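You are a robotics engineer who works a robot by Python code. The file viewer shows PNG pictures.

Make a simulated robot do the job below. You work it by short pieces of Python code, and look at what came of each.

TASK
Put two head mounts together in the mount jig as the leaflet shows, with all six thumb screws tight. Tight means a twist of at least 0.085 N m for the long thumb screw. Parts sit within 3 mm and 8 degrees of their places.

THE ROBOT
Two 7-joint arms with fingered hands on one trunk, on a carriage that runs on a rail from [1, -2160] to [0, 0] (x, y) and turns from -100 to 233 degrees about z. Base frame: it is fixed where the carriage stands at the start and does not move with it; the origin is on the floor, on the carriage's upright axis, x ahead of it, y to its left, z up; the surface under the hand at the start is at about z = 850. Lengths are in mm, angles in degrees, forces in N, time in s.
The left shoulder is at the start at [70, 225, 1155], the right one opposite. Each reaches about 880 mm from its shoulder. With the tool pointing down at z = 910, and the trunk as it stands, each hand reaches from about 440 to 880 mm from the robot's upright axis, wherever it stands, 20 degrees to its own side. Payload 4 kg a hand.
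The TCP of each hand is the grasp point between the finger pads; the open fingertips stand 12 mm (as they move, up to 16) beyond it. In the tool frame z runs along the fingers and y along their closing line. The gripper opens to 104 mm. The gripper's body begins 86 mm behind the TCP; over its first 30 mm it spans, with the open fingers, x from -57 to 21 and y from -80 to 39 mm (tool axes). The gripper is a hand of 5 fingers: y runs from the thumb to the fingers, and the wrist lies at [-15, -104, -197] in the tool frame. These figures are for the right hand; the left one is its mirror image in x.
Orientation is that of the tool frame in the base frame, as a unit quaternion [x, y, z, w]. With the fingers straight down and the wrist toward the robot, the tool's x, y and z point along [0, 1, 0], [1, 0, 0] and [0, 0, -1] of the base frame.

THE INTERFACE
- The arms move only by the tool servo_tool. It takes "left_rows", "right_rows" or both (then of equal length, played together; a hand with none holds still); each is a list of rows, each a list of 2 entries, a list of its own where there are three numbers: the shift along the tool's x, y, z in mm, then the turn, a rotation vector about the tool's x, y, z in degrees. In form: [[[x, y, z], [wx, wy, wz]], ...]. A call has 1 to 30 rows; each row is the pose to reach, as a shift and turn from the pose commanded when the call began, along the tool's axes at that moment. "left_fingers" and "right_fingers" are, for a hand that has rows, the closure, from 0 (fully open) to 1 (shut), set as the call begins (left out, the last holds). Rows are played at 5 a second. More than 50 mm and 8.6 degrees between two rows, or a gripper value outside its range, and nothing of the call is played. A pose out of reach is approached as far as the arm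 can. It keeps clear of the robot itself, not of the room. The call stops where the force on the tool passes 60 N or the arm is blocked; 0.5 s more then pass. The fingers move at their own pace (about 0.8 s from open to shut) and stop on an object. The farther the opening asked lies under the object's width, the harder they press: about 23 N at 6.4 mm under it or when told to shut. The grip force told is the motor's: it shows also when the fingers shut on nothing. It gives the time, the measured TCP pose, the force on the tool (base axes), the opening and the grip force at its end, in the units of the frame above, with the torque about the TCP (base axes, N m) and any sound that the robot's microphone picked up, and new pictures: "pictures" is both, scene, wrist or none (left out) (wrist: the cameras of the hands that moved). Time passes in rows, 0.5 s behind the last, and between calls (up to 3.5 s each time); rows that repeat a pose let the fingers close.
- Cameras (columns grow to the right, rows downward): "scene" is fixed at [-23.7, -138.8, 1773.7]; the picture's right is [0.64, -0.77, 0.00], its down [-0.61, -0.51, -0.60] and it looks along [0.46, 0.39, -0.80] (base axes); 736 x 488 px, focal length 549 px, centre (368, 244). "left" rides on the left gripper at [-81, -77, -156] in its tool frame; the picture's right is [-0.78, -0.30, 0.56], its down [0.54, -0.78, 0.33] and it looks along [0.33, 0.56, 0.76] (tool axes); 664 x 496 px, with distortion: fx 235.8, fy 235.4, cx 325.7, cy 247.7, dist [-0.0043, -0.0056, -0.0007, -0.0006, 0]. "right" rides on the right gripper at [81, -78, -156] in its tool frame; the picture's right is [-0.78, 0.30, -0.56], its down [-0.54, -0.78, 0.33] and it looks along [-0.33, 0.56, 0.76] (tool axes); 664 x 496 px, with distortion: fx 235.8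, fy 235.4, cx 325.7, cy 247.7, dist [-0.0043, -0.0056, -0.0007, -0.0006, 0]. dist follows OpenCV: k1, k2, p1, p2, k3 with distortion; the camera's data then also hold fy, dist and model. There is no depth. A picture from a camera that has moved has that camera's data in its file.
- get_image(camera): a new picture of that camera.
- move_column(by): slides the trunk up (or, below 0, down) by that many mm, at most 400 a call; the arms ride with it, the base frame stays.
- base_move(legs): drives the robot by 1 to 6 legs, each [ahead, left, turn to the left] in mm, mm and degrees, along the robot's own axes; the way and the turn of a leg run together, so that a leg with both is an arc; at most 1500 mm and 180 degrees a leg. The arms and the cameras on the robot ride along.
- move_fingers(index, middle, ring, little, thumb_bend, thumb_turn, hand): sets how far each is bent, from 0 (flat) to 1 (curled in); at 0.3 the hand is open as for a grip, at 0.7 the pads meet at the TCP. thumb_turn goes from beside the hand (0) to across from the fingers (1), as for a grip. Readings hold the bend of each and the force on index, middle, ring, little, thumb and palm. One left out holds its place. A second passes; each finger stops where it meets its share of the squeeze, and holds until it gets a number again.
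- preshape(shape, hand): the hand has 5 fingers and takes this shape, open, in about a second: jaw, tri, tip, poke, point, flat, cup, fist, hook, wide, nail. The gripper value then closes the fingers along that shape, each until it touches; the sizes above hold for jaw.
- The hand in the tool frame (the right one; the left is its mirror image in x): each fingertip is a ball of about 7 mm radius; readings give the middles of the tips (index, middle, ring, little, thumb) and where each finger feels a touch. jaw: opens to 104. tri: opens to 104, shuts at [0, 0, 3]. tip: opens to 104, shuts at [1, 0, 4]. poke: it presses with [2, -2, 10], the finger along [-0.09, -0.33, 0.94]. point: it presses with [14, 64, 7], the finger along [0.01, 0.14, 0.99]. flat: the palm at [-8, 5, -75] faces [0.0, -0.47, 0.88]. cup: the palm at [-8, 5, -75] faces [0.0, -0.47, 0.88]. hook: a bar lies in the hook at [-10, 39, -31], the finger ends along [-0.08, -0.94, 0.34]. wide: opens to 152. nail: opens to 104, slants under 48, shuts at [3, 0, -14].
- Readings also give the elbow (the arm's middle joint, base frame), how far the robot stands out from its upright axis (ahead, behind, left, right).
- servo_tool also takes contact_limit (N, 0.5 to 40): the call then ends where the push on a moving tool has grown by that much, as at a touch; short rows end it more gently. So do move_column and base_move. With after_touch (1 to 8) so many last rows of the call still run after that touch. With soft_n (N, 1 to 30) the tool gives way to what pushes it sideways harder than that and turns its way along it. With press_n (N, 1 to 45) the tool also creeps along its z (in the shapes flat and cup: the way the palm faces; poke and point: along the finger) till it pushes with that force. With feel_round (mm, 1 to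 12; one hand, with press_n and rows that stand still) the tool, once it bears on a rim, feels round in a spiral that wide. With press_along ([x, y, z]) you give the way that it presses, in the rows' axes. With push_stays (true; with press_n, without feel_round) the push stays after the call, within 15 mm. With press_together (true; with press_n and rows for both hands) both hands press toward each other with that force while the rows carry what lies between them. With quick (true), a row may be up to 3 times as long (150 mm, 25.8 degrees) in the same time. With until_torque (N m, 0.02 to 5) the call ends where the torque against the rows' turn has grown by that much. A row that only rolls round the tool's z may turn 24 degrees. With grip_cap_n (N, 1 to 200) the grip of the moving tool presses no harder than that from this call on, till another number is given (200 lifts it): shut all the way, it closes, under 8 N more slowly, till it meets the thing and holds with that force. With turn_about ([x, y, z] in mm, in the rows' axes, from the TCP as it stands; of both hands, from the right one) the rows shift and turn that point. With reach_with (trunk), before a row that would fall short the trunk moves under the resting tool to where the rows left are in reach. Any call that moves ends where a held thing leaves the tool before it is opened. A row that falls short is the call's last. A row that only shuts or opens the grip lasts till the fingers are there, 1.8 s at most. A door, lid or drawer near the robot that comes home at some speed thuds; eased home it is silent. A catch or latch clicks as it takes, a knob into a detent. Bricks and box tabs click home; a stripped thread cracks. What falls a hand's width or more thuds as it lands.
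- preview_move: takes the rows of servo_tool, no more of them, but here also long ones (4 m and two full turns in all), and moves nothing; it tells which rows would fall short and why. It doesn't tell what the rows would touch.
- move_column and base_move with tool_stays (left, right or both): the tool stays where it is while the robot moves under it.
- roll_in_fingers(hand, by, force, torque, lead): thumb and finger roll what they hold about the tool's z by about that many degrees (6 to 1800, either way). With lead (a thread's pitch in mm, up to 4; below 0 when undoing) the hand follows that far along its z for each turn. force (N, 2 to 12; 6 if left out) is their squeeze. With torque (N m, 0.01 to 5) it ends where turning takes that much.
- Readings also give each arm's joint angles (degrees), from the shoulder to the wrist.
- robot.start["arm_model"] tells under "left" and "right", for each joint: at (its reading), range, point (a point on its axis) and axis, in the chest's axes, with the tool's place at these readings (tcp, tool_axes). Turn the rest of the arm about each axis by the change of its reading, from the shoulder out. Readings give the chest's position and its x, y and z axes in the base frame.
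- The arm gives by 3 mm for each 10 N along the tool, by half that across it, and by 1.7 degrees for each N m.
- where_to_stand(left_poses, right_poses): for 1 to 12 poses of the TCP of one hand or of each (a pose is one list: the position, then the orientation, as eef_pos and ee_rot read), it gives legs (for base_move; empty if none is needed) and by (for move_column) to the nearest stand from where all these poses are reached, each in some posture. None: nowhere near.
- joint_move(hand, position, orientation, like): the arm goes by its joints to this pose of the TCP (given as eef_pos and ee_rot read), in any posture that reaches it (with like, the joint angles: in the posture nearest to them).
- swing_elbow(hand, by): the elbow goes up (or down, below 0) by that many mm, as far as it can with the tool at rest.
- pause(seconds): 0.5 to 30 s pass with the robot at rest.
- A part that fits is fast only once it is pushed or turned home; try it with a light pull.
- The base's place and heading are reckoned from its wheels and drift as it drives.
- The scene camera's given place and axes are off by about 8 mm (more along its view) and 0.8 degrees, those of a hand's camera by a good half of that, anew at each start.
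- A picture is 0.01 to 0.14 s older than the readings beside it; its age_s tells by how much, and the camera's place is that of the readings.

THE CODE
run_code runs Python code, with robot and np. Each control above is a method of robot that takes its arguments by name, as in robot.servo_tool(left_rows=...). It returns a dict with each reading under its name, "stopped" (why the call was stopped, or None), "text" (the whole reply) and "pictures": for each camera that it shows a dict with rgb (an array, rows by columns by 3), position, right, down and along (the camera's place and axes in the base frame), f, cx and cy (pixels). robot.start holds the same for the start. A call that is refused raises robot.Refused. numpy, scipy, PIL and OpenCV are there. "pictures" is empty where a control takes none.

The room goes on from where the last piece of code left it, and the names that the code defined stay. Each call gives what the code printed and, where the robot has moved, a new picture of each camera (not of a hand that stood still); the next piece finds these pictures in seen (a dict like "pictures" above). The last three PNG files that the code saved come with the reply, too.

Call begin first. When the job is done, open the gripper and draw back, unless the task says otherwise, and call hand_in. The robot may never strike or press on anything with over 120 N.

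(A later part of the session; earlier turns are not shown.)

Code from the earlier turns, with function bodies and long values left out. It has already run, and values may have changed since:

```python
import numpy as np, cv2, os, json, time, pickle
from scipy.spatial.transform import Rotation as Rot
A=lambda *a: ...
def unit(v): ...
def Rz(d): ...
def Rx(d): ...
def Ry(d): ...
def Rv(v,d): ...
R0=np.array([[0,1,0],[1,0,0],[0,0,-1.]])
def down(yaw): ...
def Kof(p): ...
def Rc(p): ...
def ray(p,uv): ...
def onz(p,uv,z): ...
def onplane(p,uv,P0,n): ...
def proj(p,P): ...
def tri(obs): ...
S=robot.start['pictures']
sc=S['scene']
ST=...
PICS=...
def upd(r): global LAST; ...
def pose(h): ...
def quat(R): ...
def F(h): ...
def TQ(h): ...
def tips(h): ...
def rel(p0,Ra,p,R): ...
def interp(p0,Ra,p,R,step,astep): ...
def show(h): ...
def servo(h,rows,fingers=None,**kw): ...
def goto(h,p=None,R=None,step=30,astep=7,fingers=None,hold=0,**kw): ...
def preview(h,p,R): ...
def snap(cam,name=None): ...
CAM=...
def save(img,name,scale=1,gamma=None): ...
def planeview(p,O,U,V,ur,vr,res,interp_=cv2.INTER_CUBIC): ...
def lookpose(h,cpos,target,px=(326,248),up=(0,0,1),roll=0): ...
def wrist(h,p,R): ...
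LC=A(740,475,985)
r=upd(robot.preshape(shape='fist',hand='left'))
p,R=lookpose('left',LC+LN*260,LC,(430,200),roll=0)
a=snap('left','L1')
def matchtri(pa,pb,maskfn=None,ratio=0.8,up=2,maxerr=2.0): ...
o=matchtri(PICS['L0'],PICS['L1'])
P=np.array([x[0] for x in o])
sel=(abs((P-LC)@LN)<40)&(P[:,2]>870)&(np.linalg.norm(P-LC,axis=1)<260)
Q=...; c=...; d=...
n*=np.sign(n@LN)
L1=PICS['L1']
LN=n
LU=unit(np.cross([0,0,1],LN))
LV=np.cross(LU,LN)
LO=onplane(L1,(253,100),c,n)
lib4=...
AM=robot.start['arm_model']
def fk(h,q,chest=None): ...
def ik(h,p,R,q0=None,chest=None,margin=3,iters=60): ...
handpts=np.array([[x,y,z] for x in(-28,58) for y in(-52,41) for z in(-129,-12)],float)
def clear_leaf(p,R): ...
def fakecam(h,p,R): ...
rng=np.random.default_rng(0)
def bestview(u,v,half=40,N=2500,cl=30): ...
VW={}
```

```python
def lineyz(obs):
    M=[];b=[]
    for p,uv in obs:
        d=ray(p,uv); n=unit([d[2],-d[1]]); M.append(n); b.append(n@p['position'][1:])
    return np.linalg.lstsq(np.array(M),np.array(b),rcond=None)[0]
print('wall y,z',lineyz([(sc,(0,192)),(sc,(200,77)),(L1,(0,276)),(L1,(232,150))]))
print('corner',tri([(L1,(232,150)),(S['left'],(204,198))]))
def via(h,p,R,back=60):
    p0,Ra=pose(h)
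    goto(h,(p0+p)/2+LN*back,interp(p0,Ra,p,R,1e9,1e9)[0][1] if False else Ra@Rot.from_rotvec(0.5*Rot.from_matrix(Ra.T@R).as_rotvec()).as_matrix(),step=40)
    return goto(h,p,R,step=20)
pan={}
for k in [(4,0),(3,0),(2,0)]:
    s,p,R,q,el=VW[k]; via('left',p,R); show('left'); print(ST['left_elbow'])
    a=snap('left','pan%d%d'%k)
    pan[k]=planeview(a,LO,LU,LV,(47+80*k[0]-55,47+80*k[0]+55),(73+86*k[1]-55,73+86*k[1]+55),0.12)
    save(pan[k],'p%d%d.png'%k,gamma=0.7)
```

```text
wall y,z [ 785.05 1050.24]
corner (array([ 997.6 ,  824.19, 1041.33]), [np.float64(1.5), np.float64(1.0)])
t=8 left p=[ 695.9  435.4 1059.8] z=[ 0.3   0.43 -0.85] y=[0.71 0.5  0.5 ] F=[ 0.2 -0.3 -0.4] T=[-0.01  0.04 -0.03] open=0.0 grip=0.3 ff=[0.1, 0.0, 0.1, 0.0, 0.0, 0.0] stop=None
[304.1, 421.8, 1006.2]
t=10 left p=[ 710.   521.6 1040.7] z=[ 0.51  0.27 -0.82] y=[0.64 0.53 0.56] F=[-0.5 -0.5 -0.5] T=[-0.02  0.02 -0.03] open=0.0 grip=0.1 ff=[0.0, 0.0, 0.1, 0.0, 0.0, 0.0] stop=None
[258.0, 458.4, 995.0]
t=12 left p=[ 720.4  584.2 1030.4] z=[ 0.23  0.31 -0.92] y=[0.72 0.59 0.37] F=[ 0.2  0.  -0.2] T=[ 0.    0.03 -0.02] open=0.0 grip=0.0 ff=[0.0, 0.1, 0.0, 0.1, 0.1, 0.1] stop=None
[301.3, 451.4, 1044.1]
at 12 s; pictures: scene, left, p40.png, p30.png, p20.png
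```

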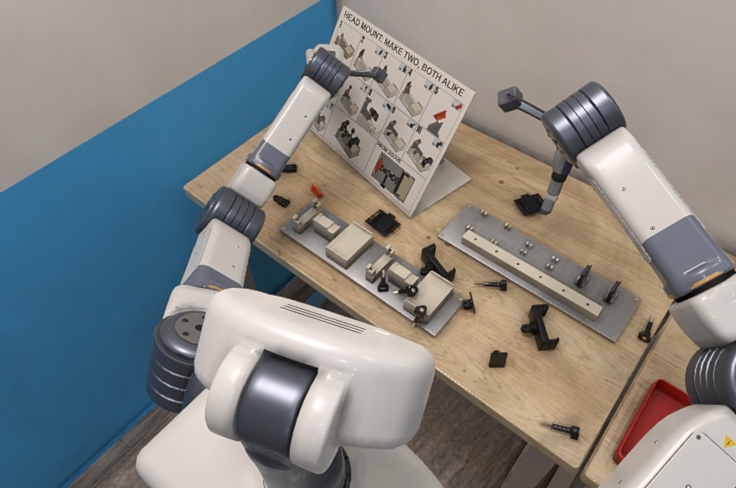

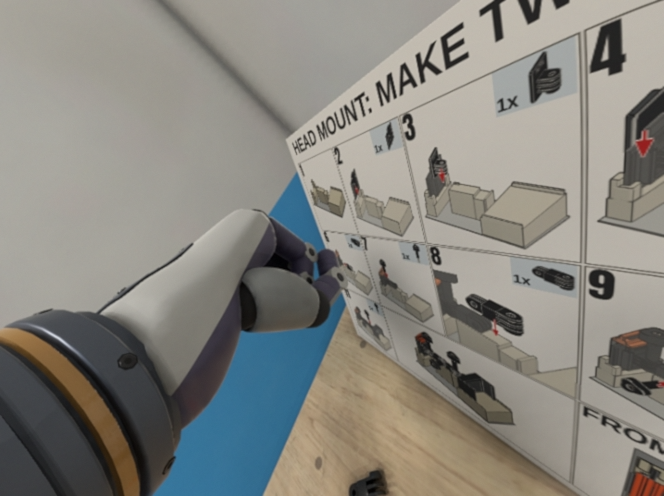

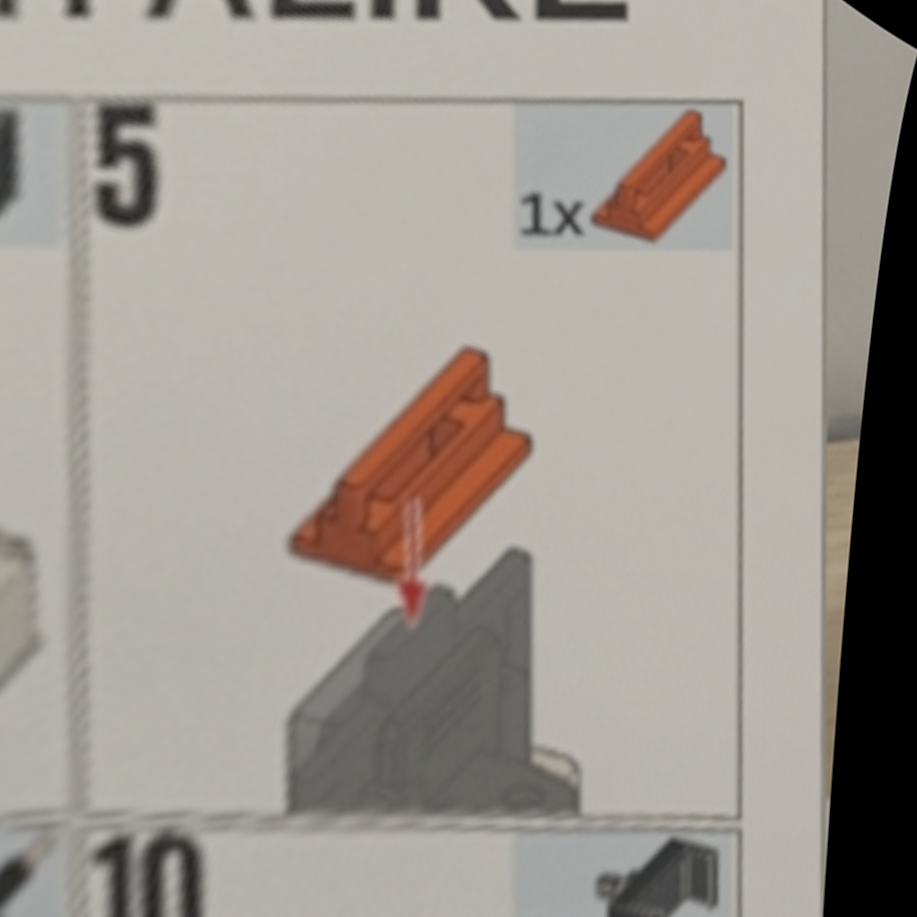

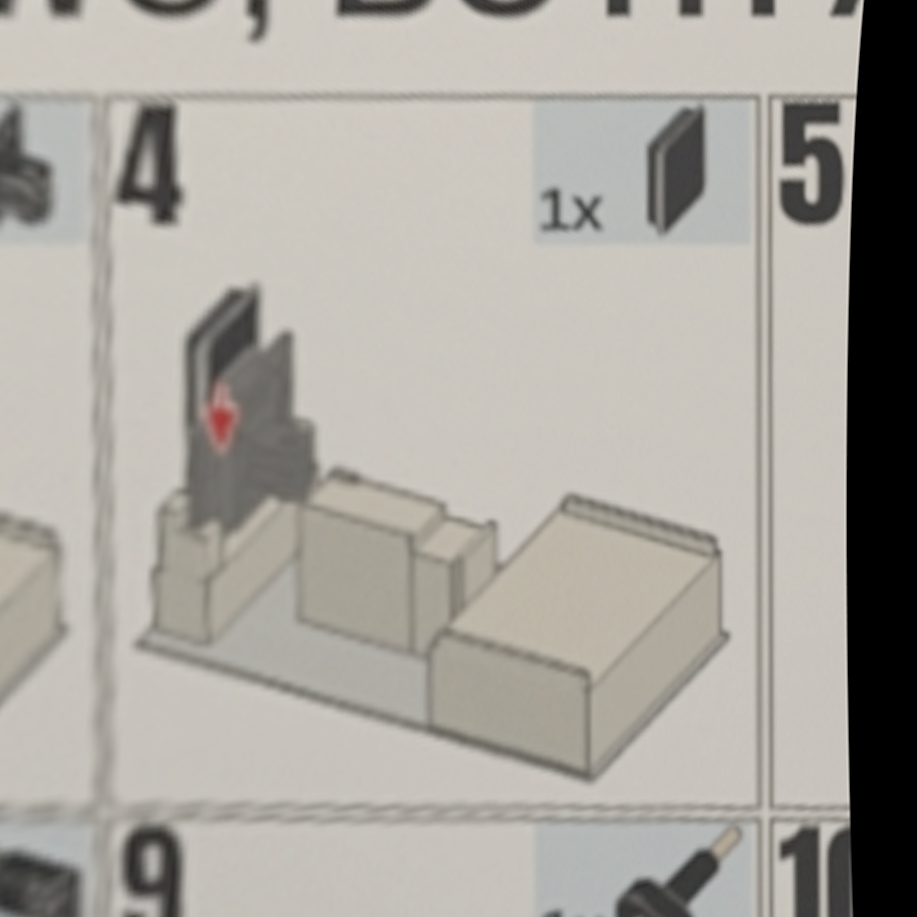

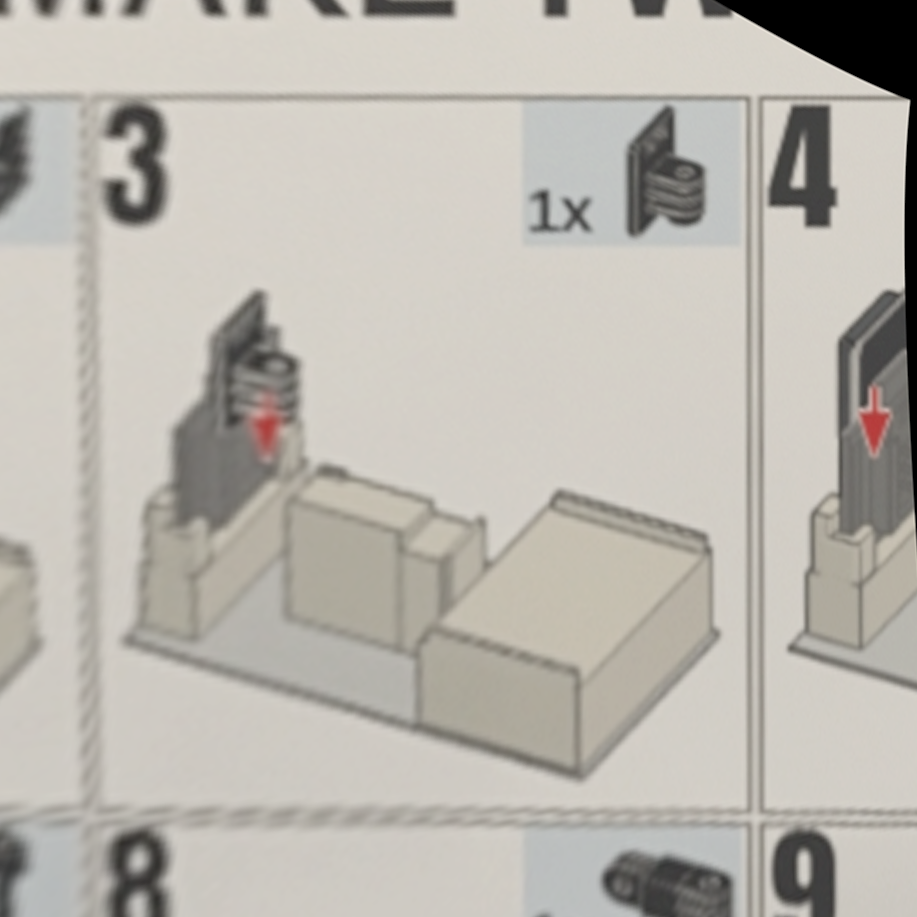

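```python
def panel(k,half=50):
    s,p,R,q,el=VW[k]; via('left',p,R,40); show('left'); print(ST['left_elbow'])
    a=snap('left','pan%d%d'%k)
    pan[k]=planeview(a,LO,LU,LV,(47+80*k[0]-half,47+80*k[0]+half),(73+86*k[1]-half,73+86*k[1]+half),0.11)
    save(pan[k],'p%d%d.png'%k,gamma=0.7)
for k in [(1,0),(1,1),(2,1)]: panel(k)
```

```text
t=14 left p=[ 750.3  679.4 1039.6] z=[ 0.37  0.26 -0.89] y=[0.74 0.5  0.45] F=[-0.7 -0.4 -0.4] T=[-0.02  0.02 -0.02] open=0.0 grip=0.1 ff=[0.1, 0.0, 0.1, 0.0, 0.1, 0.0] stop=None
[312.5, 452.3, 1086.4]
t=17 left p=[732.5 679.7 995.3] z=[ 0.56  0.59 -0.58] y=[0.65 0.12 0.75] F=[ 0.3 -0.2  0.9] T=[-0.01  0.02  0.01] open=0.0 grip=0.1 ff=[0.0, 0.0, 0.1, 0.1, 0.0, 0.0] stop=None
[246.9, 461.6, 985.1]
t=19 left p=[699.4 598.8 979.4] z=[ 0.34  0.43 -0.84] y=[0.61 0.57 0.54] F=[-0.5  0.1 -0.5] T=[-0.02  0.04 -0.03] open=0.0 grip=0.0 ff=[0.1, 0.1, 0.0, 0.0, 0.0, 0.0] stop=None
[265.1, 427.9, 964.1]
at 19 s; pictures: scene, left, p10.png, p11.png, p21.png
```

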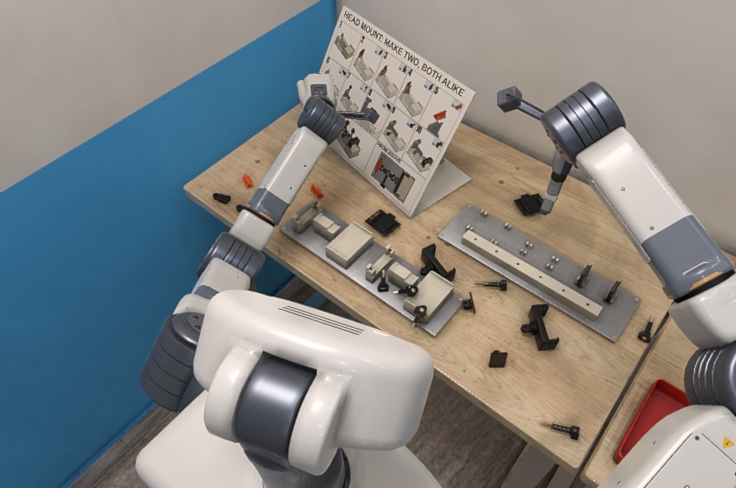

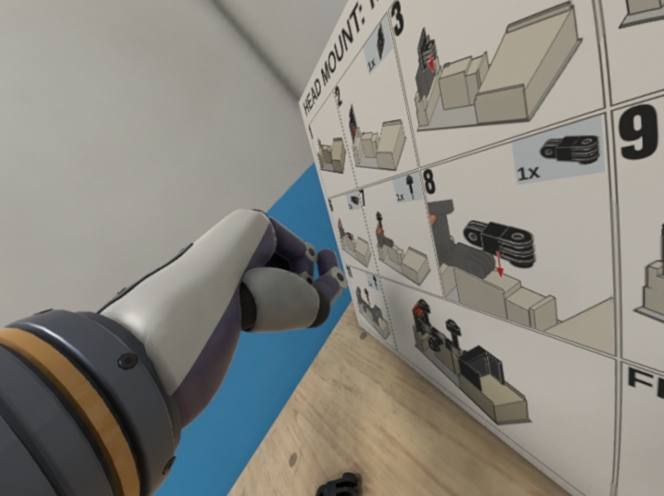

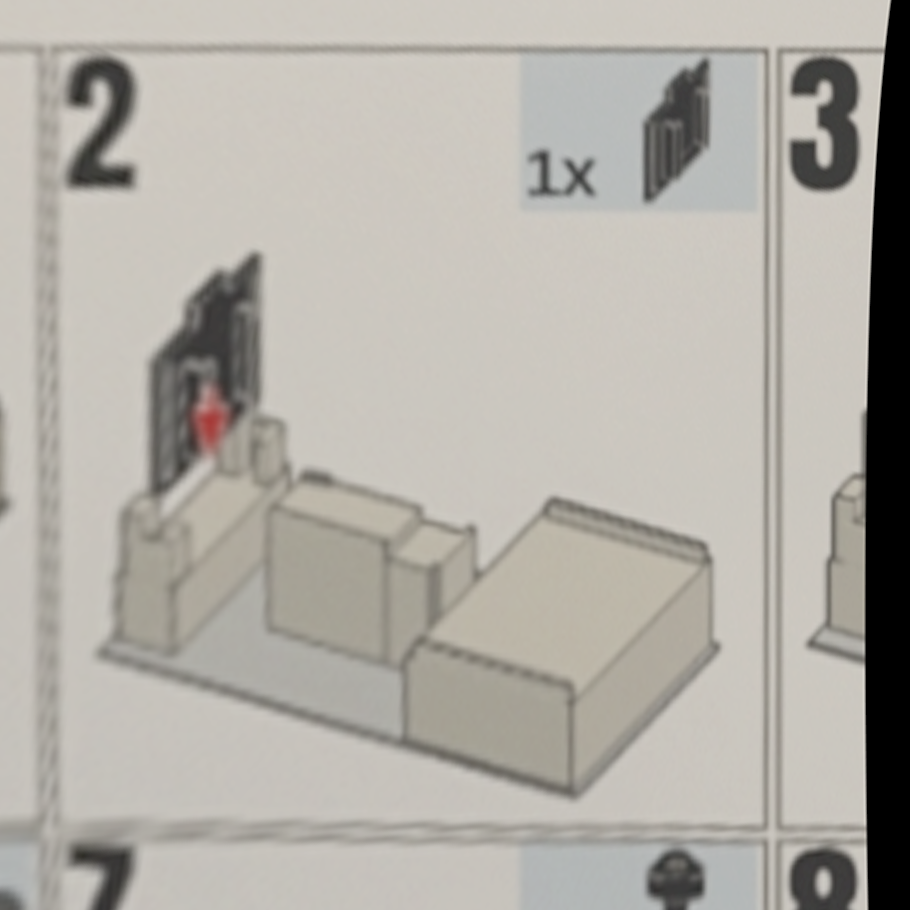

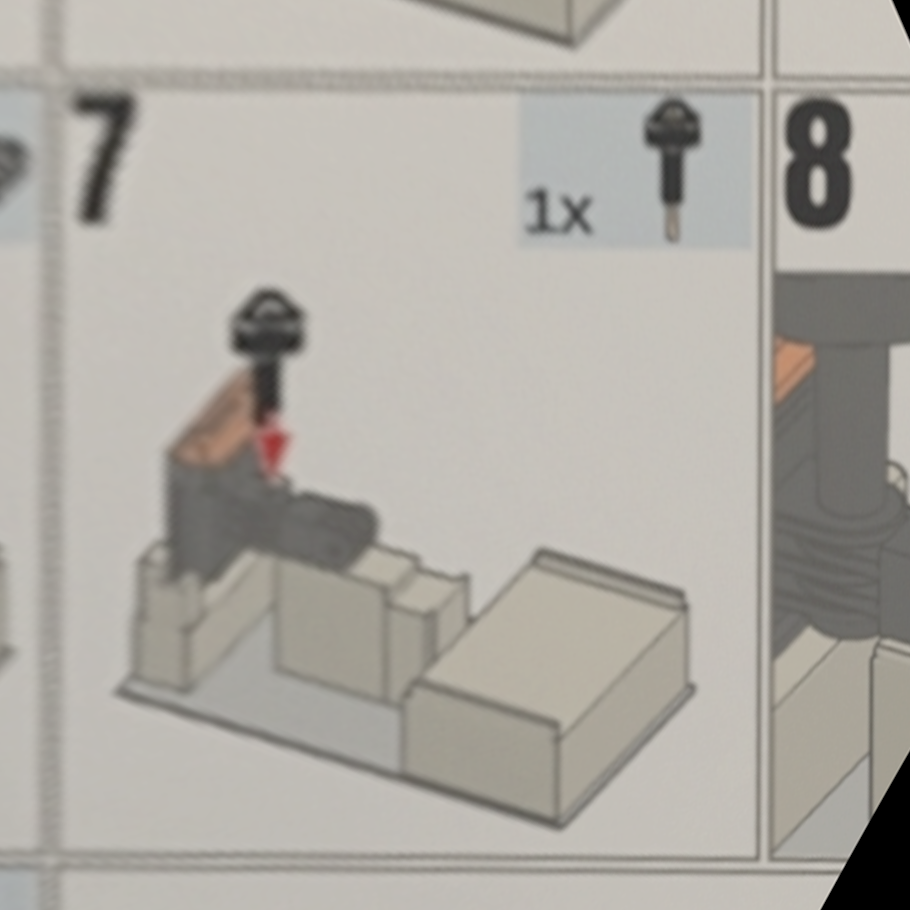

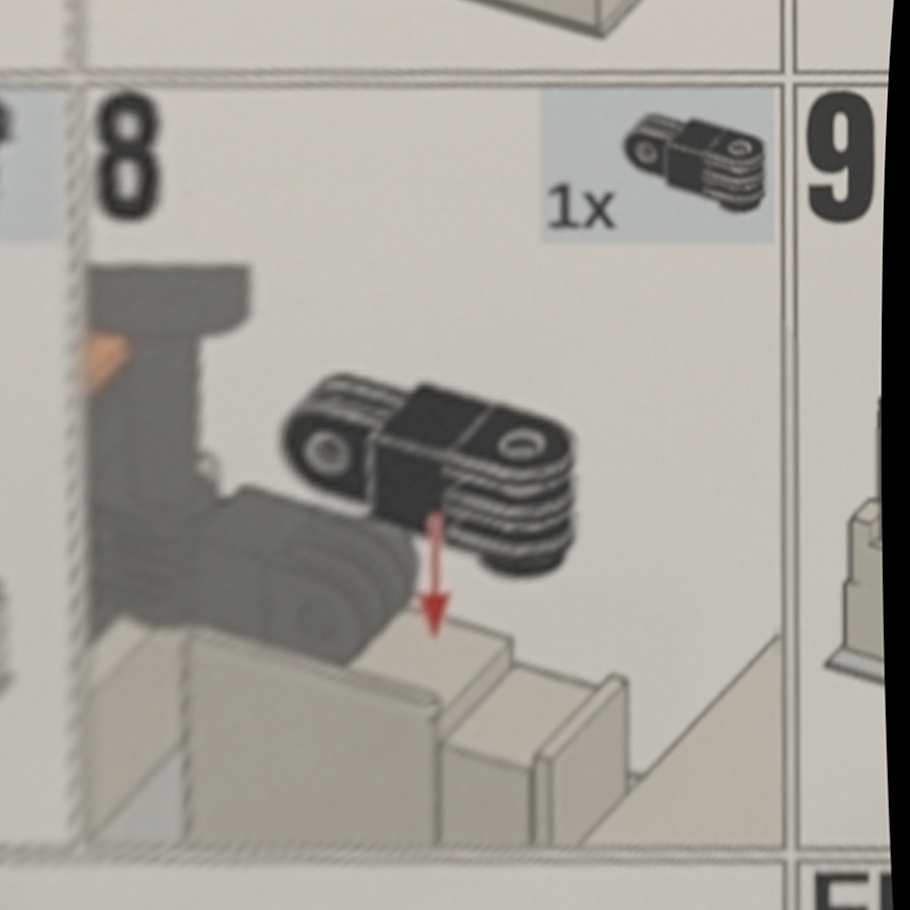

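```python
_cl=clear_leaf
def clear_leaf(p,R):
    c1,c2=_cl(p,R)
    if max((p+handpts@R.T)[:,1].max(),wrist('left',p,R)[1]+60)>750: c1=-1
    if R[2,2]<-0.93: c1=-1
    return c1,c2
VW[4,1]=bestview(47+320,73+86)
for k in [(3,1),(4,1)]: panel(k)
b=bestview(325,250,half=55,N=6000); print(b)
s,p,R,q,el=b; via('left',p,R,40); a=snap('left','above'); save(planeview(a,LO,LU,LV,(255,395),(205,295),0.11),'p42.png',gamma=0.6)
```

```text
t=21 left p=[668.7 531.  976.2] z=[ 0.33  0.38 -0.86] y=[0.76 0.44 0.48] F=[-0.7  0.1  0.9] T=[-0.03  0.02 -0.03] open=0.0 grip=0.0 ff=[0.0, 0.0, 0.1, 0.0, 0.1, 0.0] stop=None
[230.3, 442.2, 950.6]
t=24 left p=[580.6 354.2 951.2] z=[-0.25 -0.28 -0.93] y=[ 0.52  0.77 -0.37] F=[-0.4  0.   0.5] T=[-0.01  0.02  0.01] open=0.0 grip=0.0 ff=[0.0, 0.0, 0.0, 0.0, 0.0, 0.0] stop=None
[297.2, 456.1, 1042.7]
(np.float64(1.485935384417945), array([606.29, 468.44, 922.02]), array([[-0.65,  0.75,  0.11],
       [ 0.7 ,  0.52,  0.49],
       [ 0.31,  0.4 , -0.86]]), array([ 53.37,  58.78, -58.95, 101.78,   8.68, -91.  ,  67.4 ]), array([ 229.95,  507.11, 1048.4 ]))
at 27 s; pictures: scene, left, p31.png, p41.png, p42.png
```

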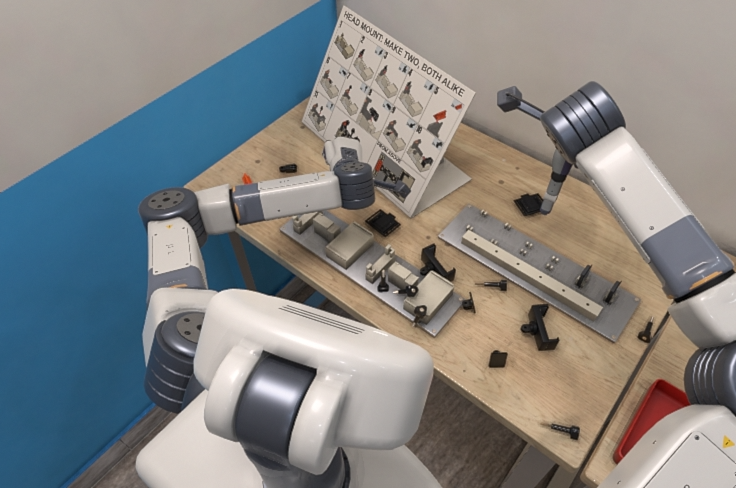

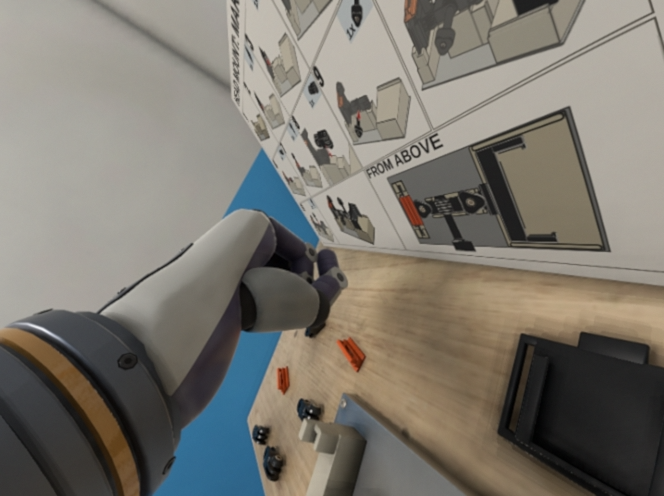

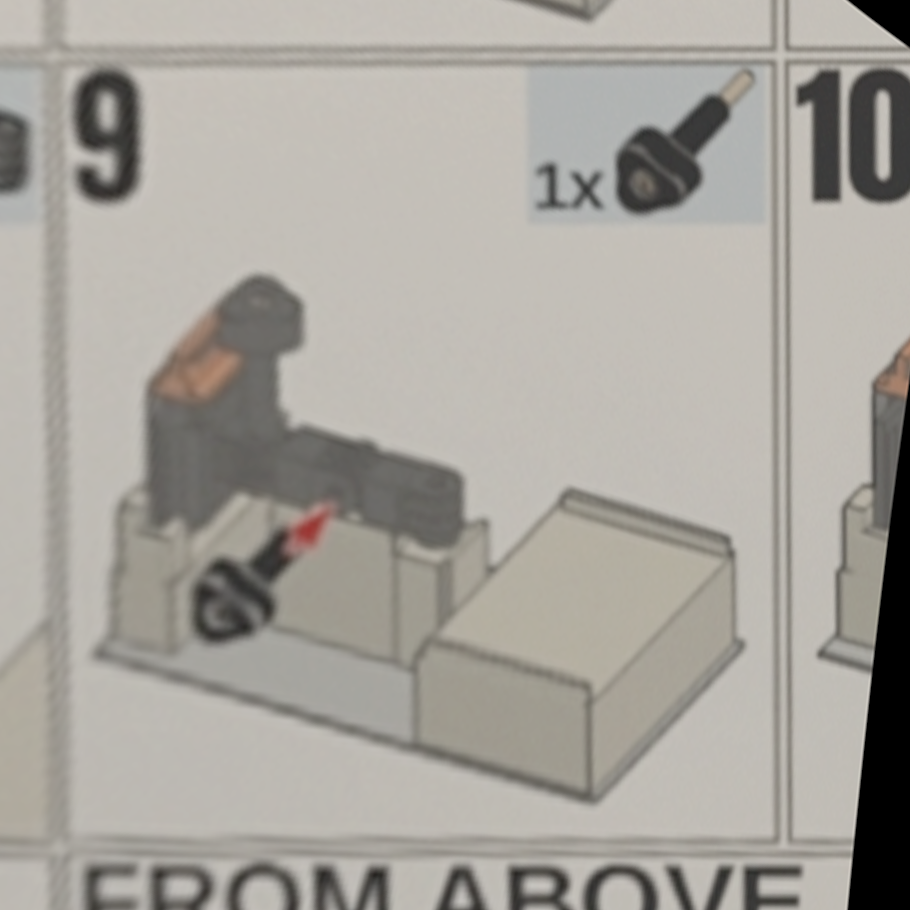

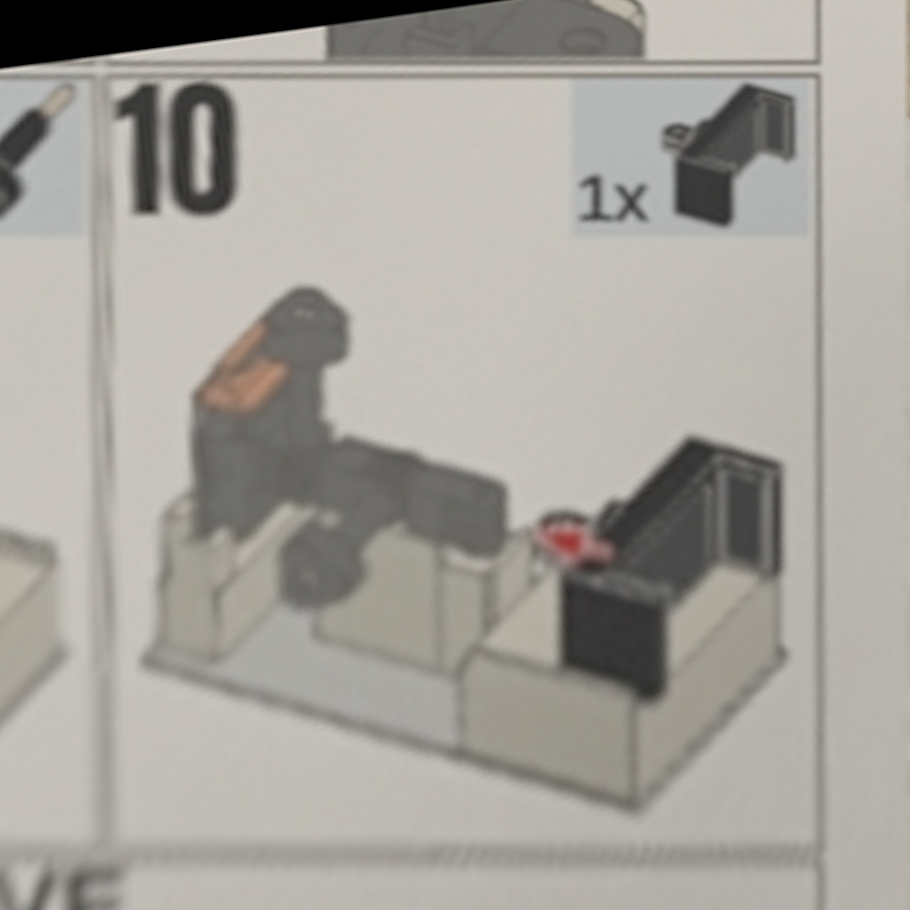

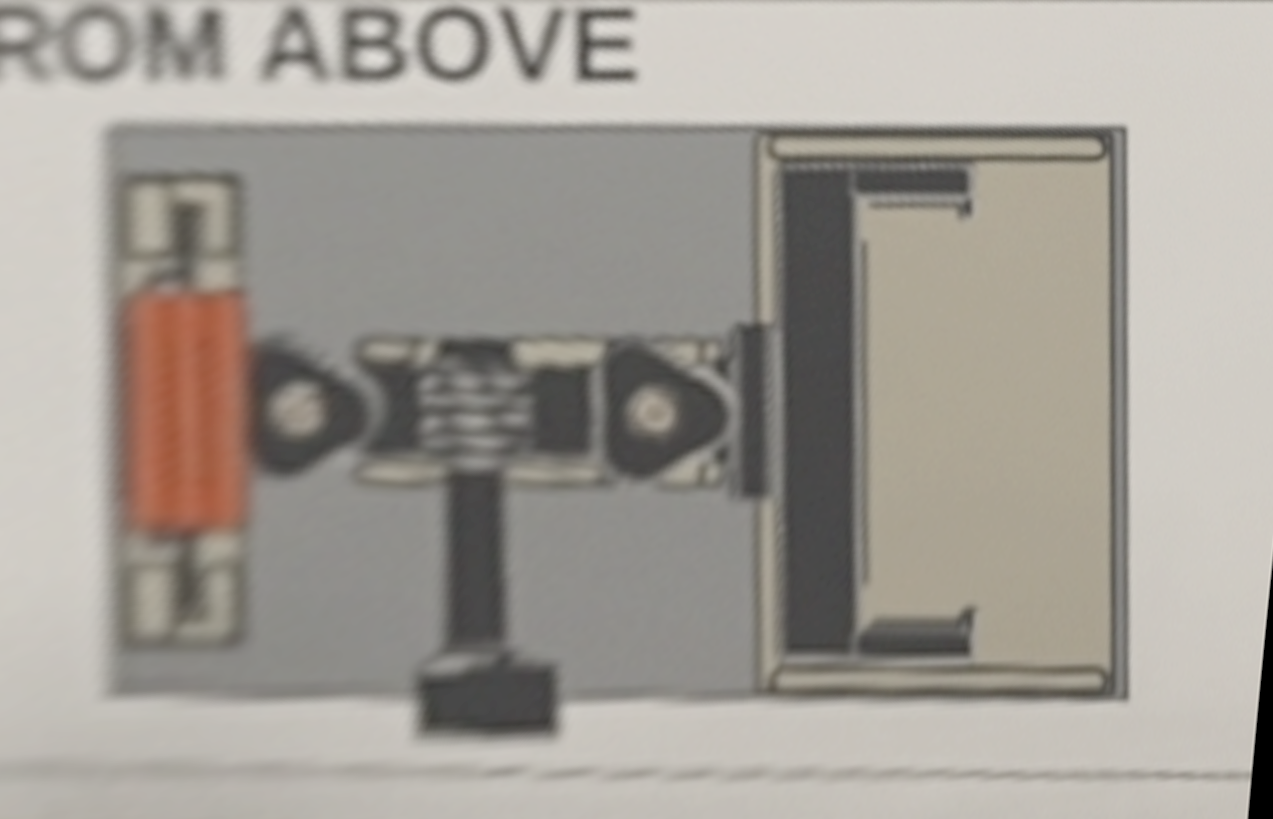

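```python
goto('left',pose('left')[0]+A(-20,0,50))
for nm,(u,v,half) in dict(fin=(170,250,48),p6=(45,162,38),p11=(45,250,38)).items():
    b=bestview(u,v,half=half,N=8000); print(nm,b)
    if b is None: continue
    s,p,R,q,el=b; via('left',p,R,50); show('left'); a=snap('left',nm); save(planeview(a,LO,LU,LV,(u-55,u+55),(v-50,v+50),0.11),nm+'.png',gamma=0.6)
```

```text
fin None
p6 None
p11 None
at 28 s; pictures: scene, left
```

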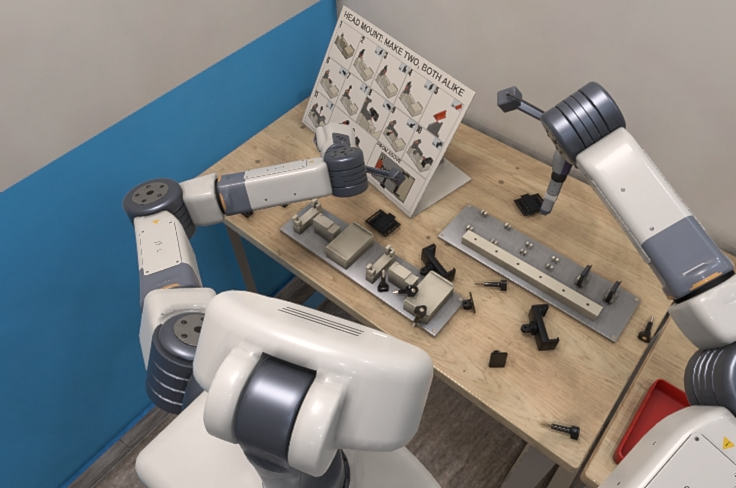

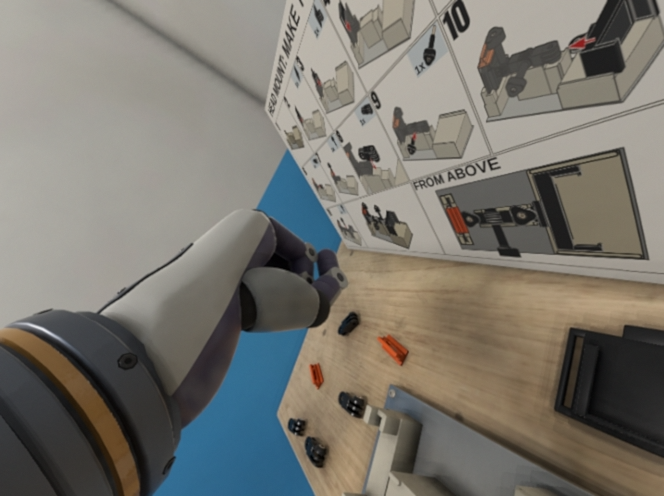

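```python
def bestview(u,v,half=40,N=4000,cl=30):
    T=LO+u*LU+v*LV; cands=[]
    for i in range(N):
        d=unit(LN+rng.normal(size=3)*0.3); dist=rng.uniform(90,200)
        p,R=lookpose('left',T+d*dist,T,(rng.uniform(400,580),rng.uniform(70,420)),roll=rng.uniform(-60,90))
        c1,c2=clear_leaf(p,R)
        if c1<cl or c2<40: continue
        c=fakecam('left',p,R)
        uv=proj(c,[T+a*half*LU+b*half*LV for a in(-1,1) for b in(-1,1)])
        if uv[:,0].max()>660 or uv[:,1].min()<3 or uv[:,1].max()>490 or uv[:,0].min()<250 or any((x<350 and y>205) for x,y in uv): continue
        J=proj(c,[T+LU,T+LV])-proj(c,T); s=np.linalg.svd(J)[1]
        cands.append((s[1]**0.7*s[0]**0.3,p,R))
    cands.sort(key=lambda x:-x[0])
    for s,p,R in cands[:150]:
        q,e,pts=ik('left',p,R,q0=[55,45,-20,55,10,-50,30],margin=8)
        if e<2e-3 and pts[3][2]>960 and pts[3][1]<620: return s,p,R,q,pts[3]
BB={}
for nm,(u,v,half) in dict(fin=(170,250,45),p6=(45,162,36),p11=(45,250,36)).items():
    BB[nm]=(bestview(u,v,half=half,N=9000),u,v); print(nm,BB[nm])
```

```text
fin ((np.float64(1.8038307513000216), array([708.51, 640.47, 989.7 ]), array([[ 0.1 ,  0.88,  0.46],
       [ 0.55, -0.43,  0.72],
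       [ 0.83,  0.18, -0.53]]), array([ 51.49,  62.94, -41.36,  68.94,  35.49, -29.52, -24.9 ]), array([ 209.76,  520.79, 1061.32])), 170, 250)
p6 ((np.float64(1.8802871107508385), array([683.7 , 706.64, 957.3 ]), array([[-0.77, -0.44,  0.46],
       [-0.21,  0.86,  0.47],
       [-0.61,  0.27, -0.75]]), array([ 60.33,  31.49,  -6.04,  38.39, -36.56, -70.81, 109.35]), array([ 332.84,  399.85, 1026.35])), 45, 162)
p11 ((np.float64(1.510306520590375), array([ 720.01,  675.35, 1011.09]), array([[-0.04,  0.46,  0.89],
       [ 0.75, -0.57,  0.33],
       [ 0.66,  0.68, -0.32]]), array([ 58.76,  61.28, -57.88,  36.18,  15.66,  37.21,  20.19]), array([ 228.1 ,  514.05, 1069.86])), 45, 250)
at 28 s; pictures: none, as the robot has not moved
```

```python
goto('left',A(600,540,1020),Rot.from_matrix(pose('left')[1]).as_matrix())
for nm in ('fin','p11','p6'):
    (s,p,R,q,el),u,v=BB[nm]
    goto('left',pose('left')[0]+LN*40)
    goto('left',p+LN*50+A(0,-20,10),R); goto('left',p,R,step=15); show('left'); print(ST['left_elbow']); a=snap('left',nm); save(planeview(a,LO,LU,LV,(u-55,u+55),(v-50,v+50),0.11),nm+'.png',gamma=0.6)
```

```text
t=33 left p=[708.  641.3 990.1] z=[ 0.45  0.72 -0.53] y=[ 0.89 -0.43  0.18] F=[ 0.1  0.1 -0.4] T=[ 0.01 -0.01  0.  ] open=0.0 grip=0.0 ff=[0.1, 0.0, 0.0, 0.0, 0.0, 0.1] stop=None
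[208.4, 528.9, 1104.3]
t=37 left p=[ 720.1  675.3 1009.7] z=[ 0.89  0.33 -0.32] y=[ 0.46 -0.58  0.67] F=[ 0.6 -0.5  0.3] T=[ 0.03 -0.04 -0.02] open=0.0 grip=0.0 ff=[0.0, 0.0, 0.1, 0.0, 0.0, 0.0] stop=None
[231.4, 517.7, 1092.9]
t=44 left p=[681.8 706.8 956.4] z=[ 0.46  0.47 -0.75] y=[-0.44  0.86  0.27] F=[ 1.  -0.4  0.1] T=[-0.02  0.04  0.02] open=0.0 grip=0.1 ff=[0.0, 0.0, 0.0, 0.1, 0.0, 0.0] stop=None
[332.0, 398.0, 1023.7]
at 44 s; pictures: scene, left, fin.png, p11.png, p6.png
```

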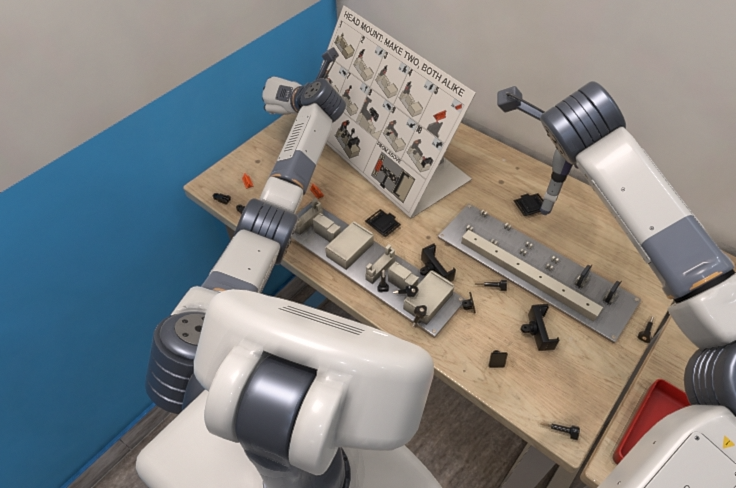

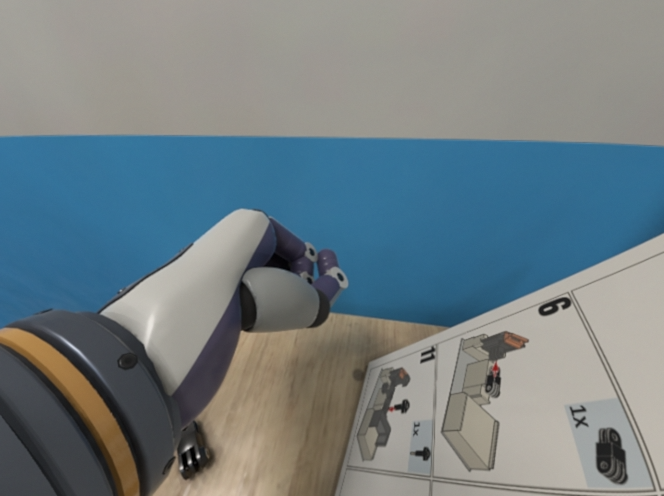

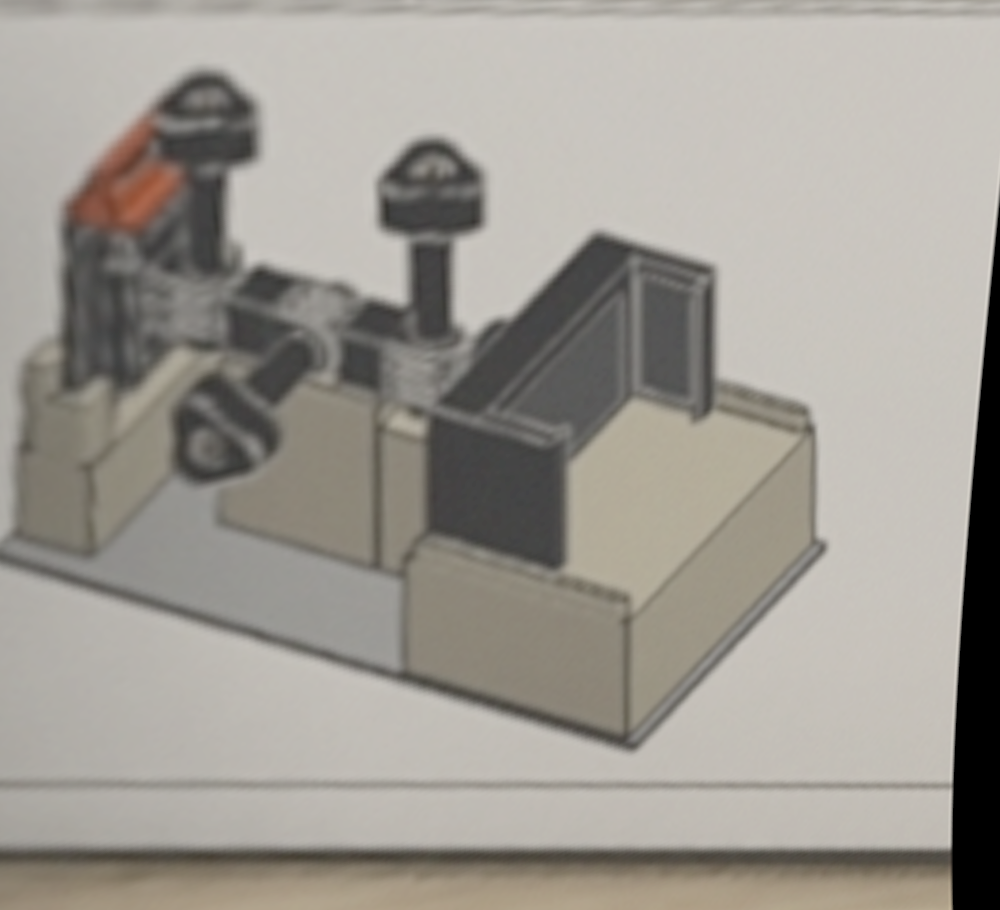

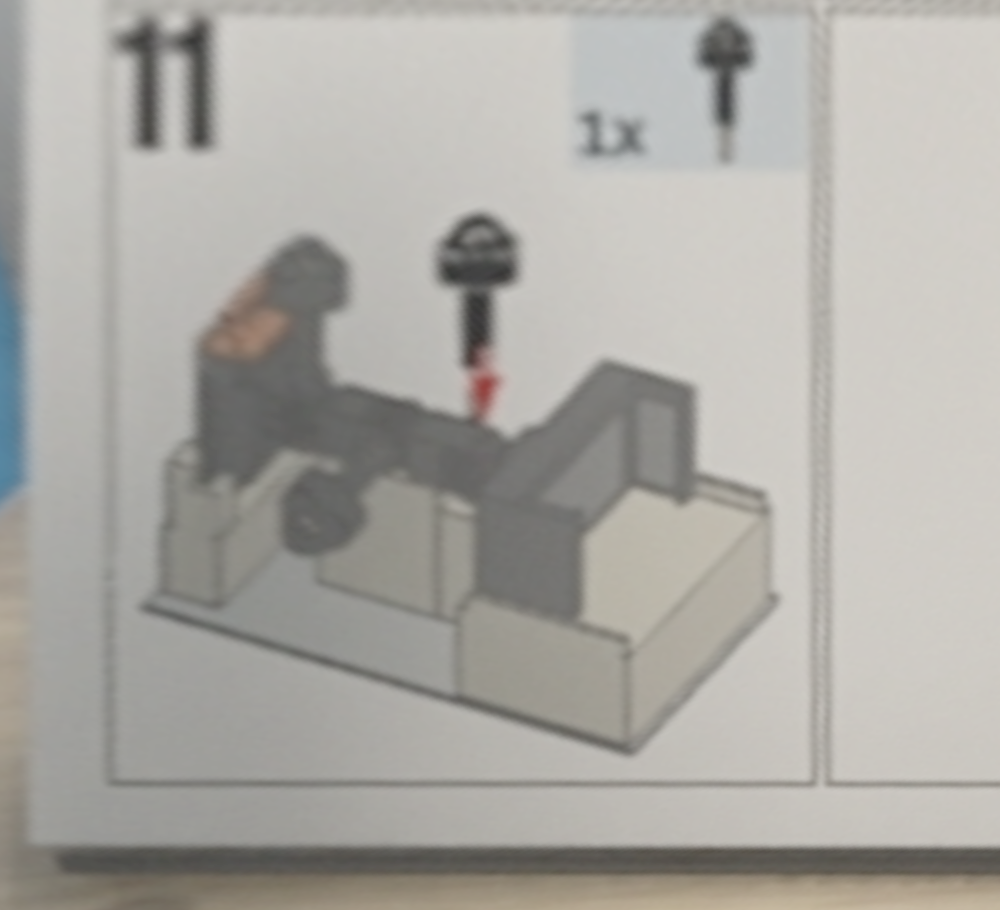

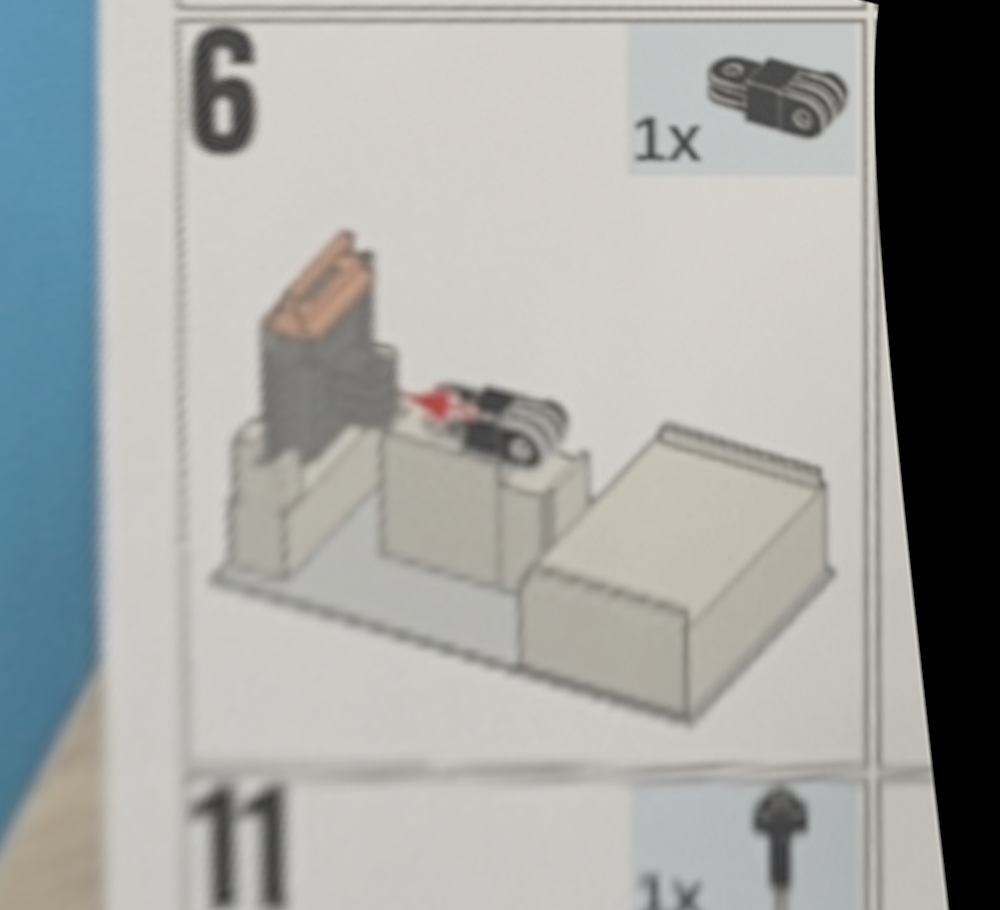

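```python
goto('left',pose('left')[0]+LN*60+A(0,-40,30))
goto('left',A(520,560,1050),down(0)); show('left'); print(ST['left_elbow'],ST['left_joint angles'])
for n,p in PICS.items():
    print(n,p['Rt'].T@(p['position']-p['tcp']),np.degrees(Rot.from_matrix(CAM['left'][1].T@p['Rt'].T@Rc(p)).as_rotvec()))
print(list(PICS['fin'].keys()))
```

```text
t=52 left p=[ 519.1  562.2 1050.8] z=[-0.  0. -1.] y=[ 1.  0. -0.] F=[ 0.8  0.  -0.7] T=[ 0.03 -0.02  0.02] open=0.0 grip=0.1 ff=[0.0, 0.0, 0.0, 0.0, 0.1, 0.0] stop=None
[270.8, 337.1, 1405.7] [143.3, 16.5, 130.7, 88.2, -113.6, -47.3, -89.4]
L0 [ -82.6   -76.44 -155.94] [-0.06  0.08 -0.04]
L1 [ -82.13  -78.99 -156.27] [0.13 0.27 0.15]
pan40 [ -80.42  -77.11 -153.48] [0.09 0.1  0.06]
pan30 [ -82.86  -75.8  -155.83] [-0.11  0.14  0.06]
pan20 [ -81.38  -76.   -154.61] [-0.13  0.01  0.07]
pan10 [ -80.25  -76.88 -155.79] [ 0.08  0.   -0.05]
pan11 [ -80.44  -79.79 -154.83] [0.2  0.13 0.09]
pan21 [ -82.59  -78.36 -154.23] [-0.06  0.11  0.06]
pan31 [ -80.76  -77.29 -157.5 ] [ 0.17  0.01 -0.17]
pan41 [ -82.44  -75.91 -155.75] [0.08 0.09 0.04]
above [ -81.77  -76.4  -156.01] [-0.04  0.18  0.15]
fin [ -81.41  -77.85 -154.78] [-0.02  0.02  0.  ]
p11 [ -81.15  -76.88 -156.73] [0.11 0.08 0.04]
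p6 [ -82.78  -78.09 -155.37] [0.05 0.01 0.08]
['position', 'right', 'down', 'along', 'f', 'cx', 'cy', 'fy', 'dist', 'model', 'age_s', 'rgb', 'tcp', 'Rt', 'tips', 'cam', 'base']
at 52 s; pictures: scene, left
```

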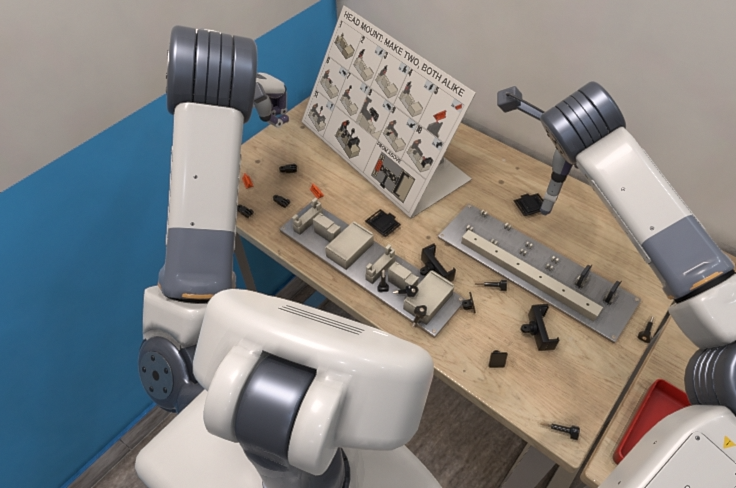

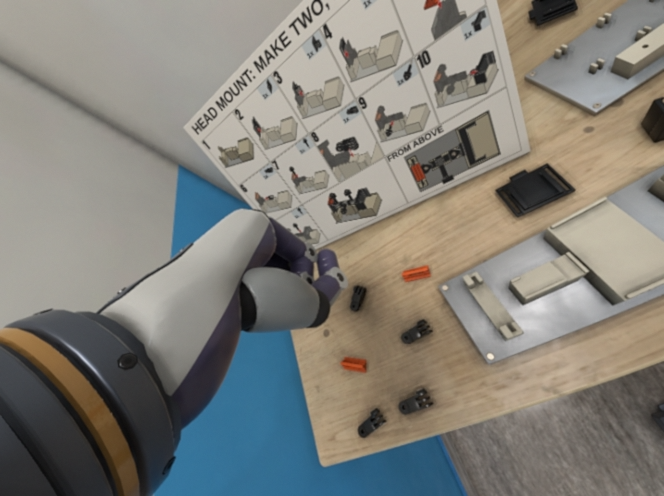

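```python
def campose(h,p):
    R=Rc(p)@CAM[h][1].T; return A(p['position'])-R@CAM[h][0],R
rec=[]
for k in range(10):
    servo('left',[[[-3,0,0],[0,0,0]]]*2)
    a=snap('left','t%d'%k); pc,Rm=campose('left',a); pf,Rf,_,_=fk('left',ST['left_joint angles']); pr,Rr=pose('left')
    print(k,pr,pc,pf,np.degrees(Rot.from_matrix(R0.T@Rr).as_rotvec()),np.degrees(Rot.from_matrix(R0.T@Rm).as_rotvec()),ST['chest position'])
```

```text
0 [ 519.9  557.3 1051. ] [ 519.34  556.48 1050.32] [ 519.73  557.66 1051.35] [ 0.24  0.08 -0.08] [0.22 0.   0.02] [0.1, -0.3, 1155.5]
1 [ 520.6  554.9 1051.1] [ 518.87  555.1  1048.89] [ 519.77  554.87 1051.41] [ 0.24  0.08 -0.08] [0.19 0.03 0.06] [0.1, -0.3, 1155.5]
2 [ 519.7  551.4 1051.1] [ 518.3   550.89 1050.45] [ 519.71  552.66 1051.56] [ 0.24  0.08 -0.08] [0.2  0.01 0.03] [0.2, 0.0, 1155.5]
3 [ 518.4  550.7 1051.1] [ 519.04  548.45 1051.05] [ 519.24  549.34 1051.92] [ 0.24  0.08 -0.08] [0.11 0.07 0.02] [0.1, -0.3, 1155.5]
4 [ 518.9  545.  1051.4] [ 519.33  545.   1050.72] [ 518.73  546.18 1050.89] [ 0.24  0.08 -0.08] [0.21 0.   0.  ] [-0.3, -0.5, 1154.3]
5 [ 518.9  542.8 1051.5] [ 518.77  542.95 1051.37] [ 518.96  542.42 1051.14] [ 0.24  0.08 -0.08] [0.22 0.11 0.04] [-0.4, -0.4, 1154.3]
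6 [ 520.5  540.8 1051.5] [ 520.47  539.48 1051.78] [ 518.39  540.16 1050.61] [ 0.24  0.08 -0.08] [ 0.24 -0.    0.01] [-0.5, -0.3, 1154.3]
7 [ 519.7  536.  1051.5] [ 518.98  534.69 1051.19] [ 518.7   536.34 1051.11] [ 0.24  0.08 -0.08] [ 0.2  -0.03 -0.05] [-0.5, -0.4, 1154.3]
8 [ 519.8  531.9 1050.4] [ 518.52  532.26 1050.6 ] [ 518.73  533.74 1051.08] [ 0.24  0.08 -0.08] [0.28 0.05 0.06] [-0.5, -0.3, 1154.3]
9 [ 518.9  530.3 1050.8] [ 519.69  530.08 1050.69] [ 518.94  530.32 1050.82] [ 0.24  0.08 -0.08] [ 0.11  0.03 -0.07] [-0.5, -0.3, 1154.3]
at 58 s; pictures: scene, left
```

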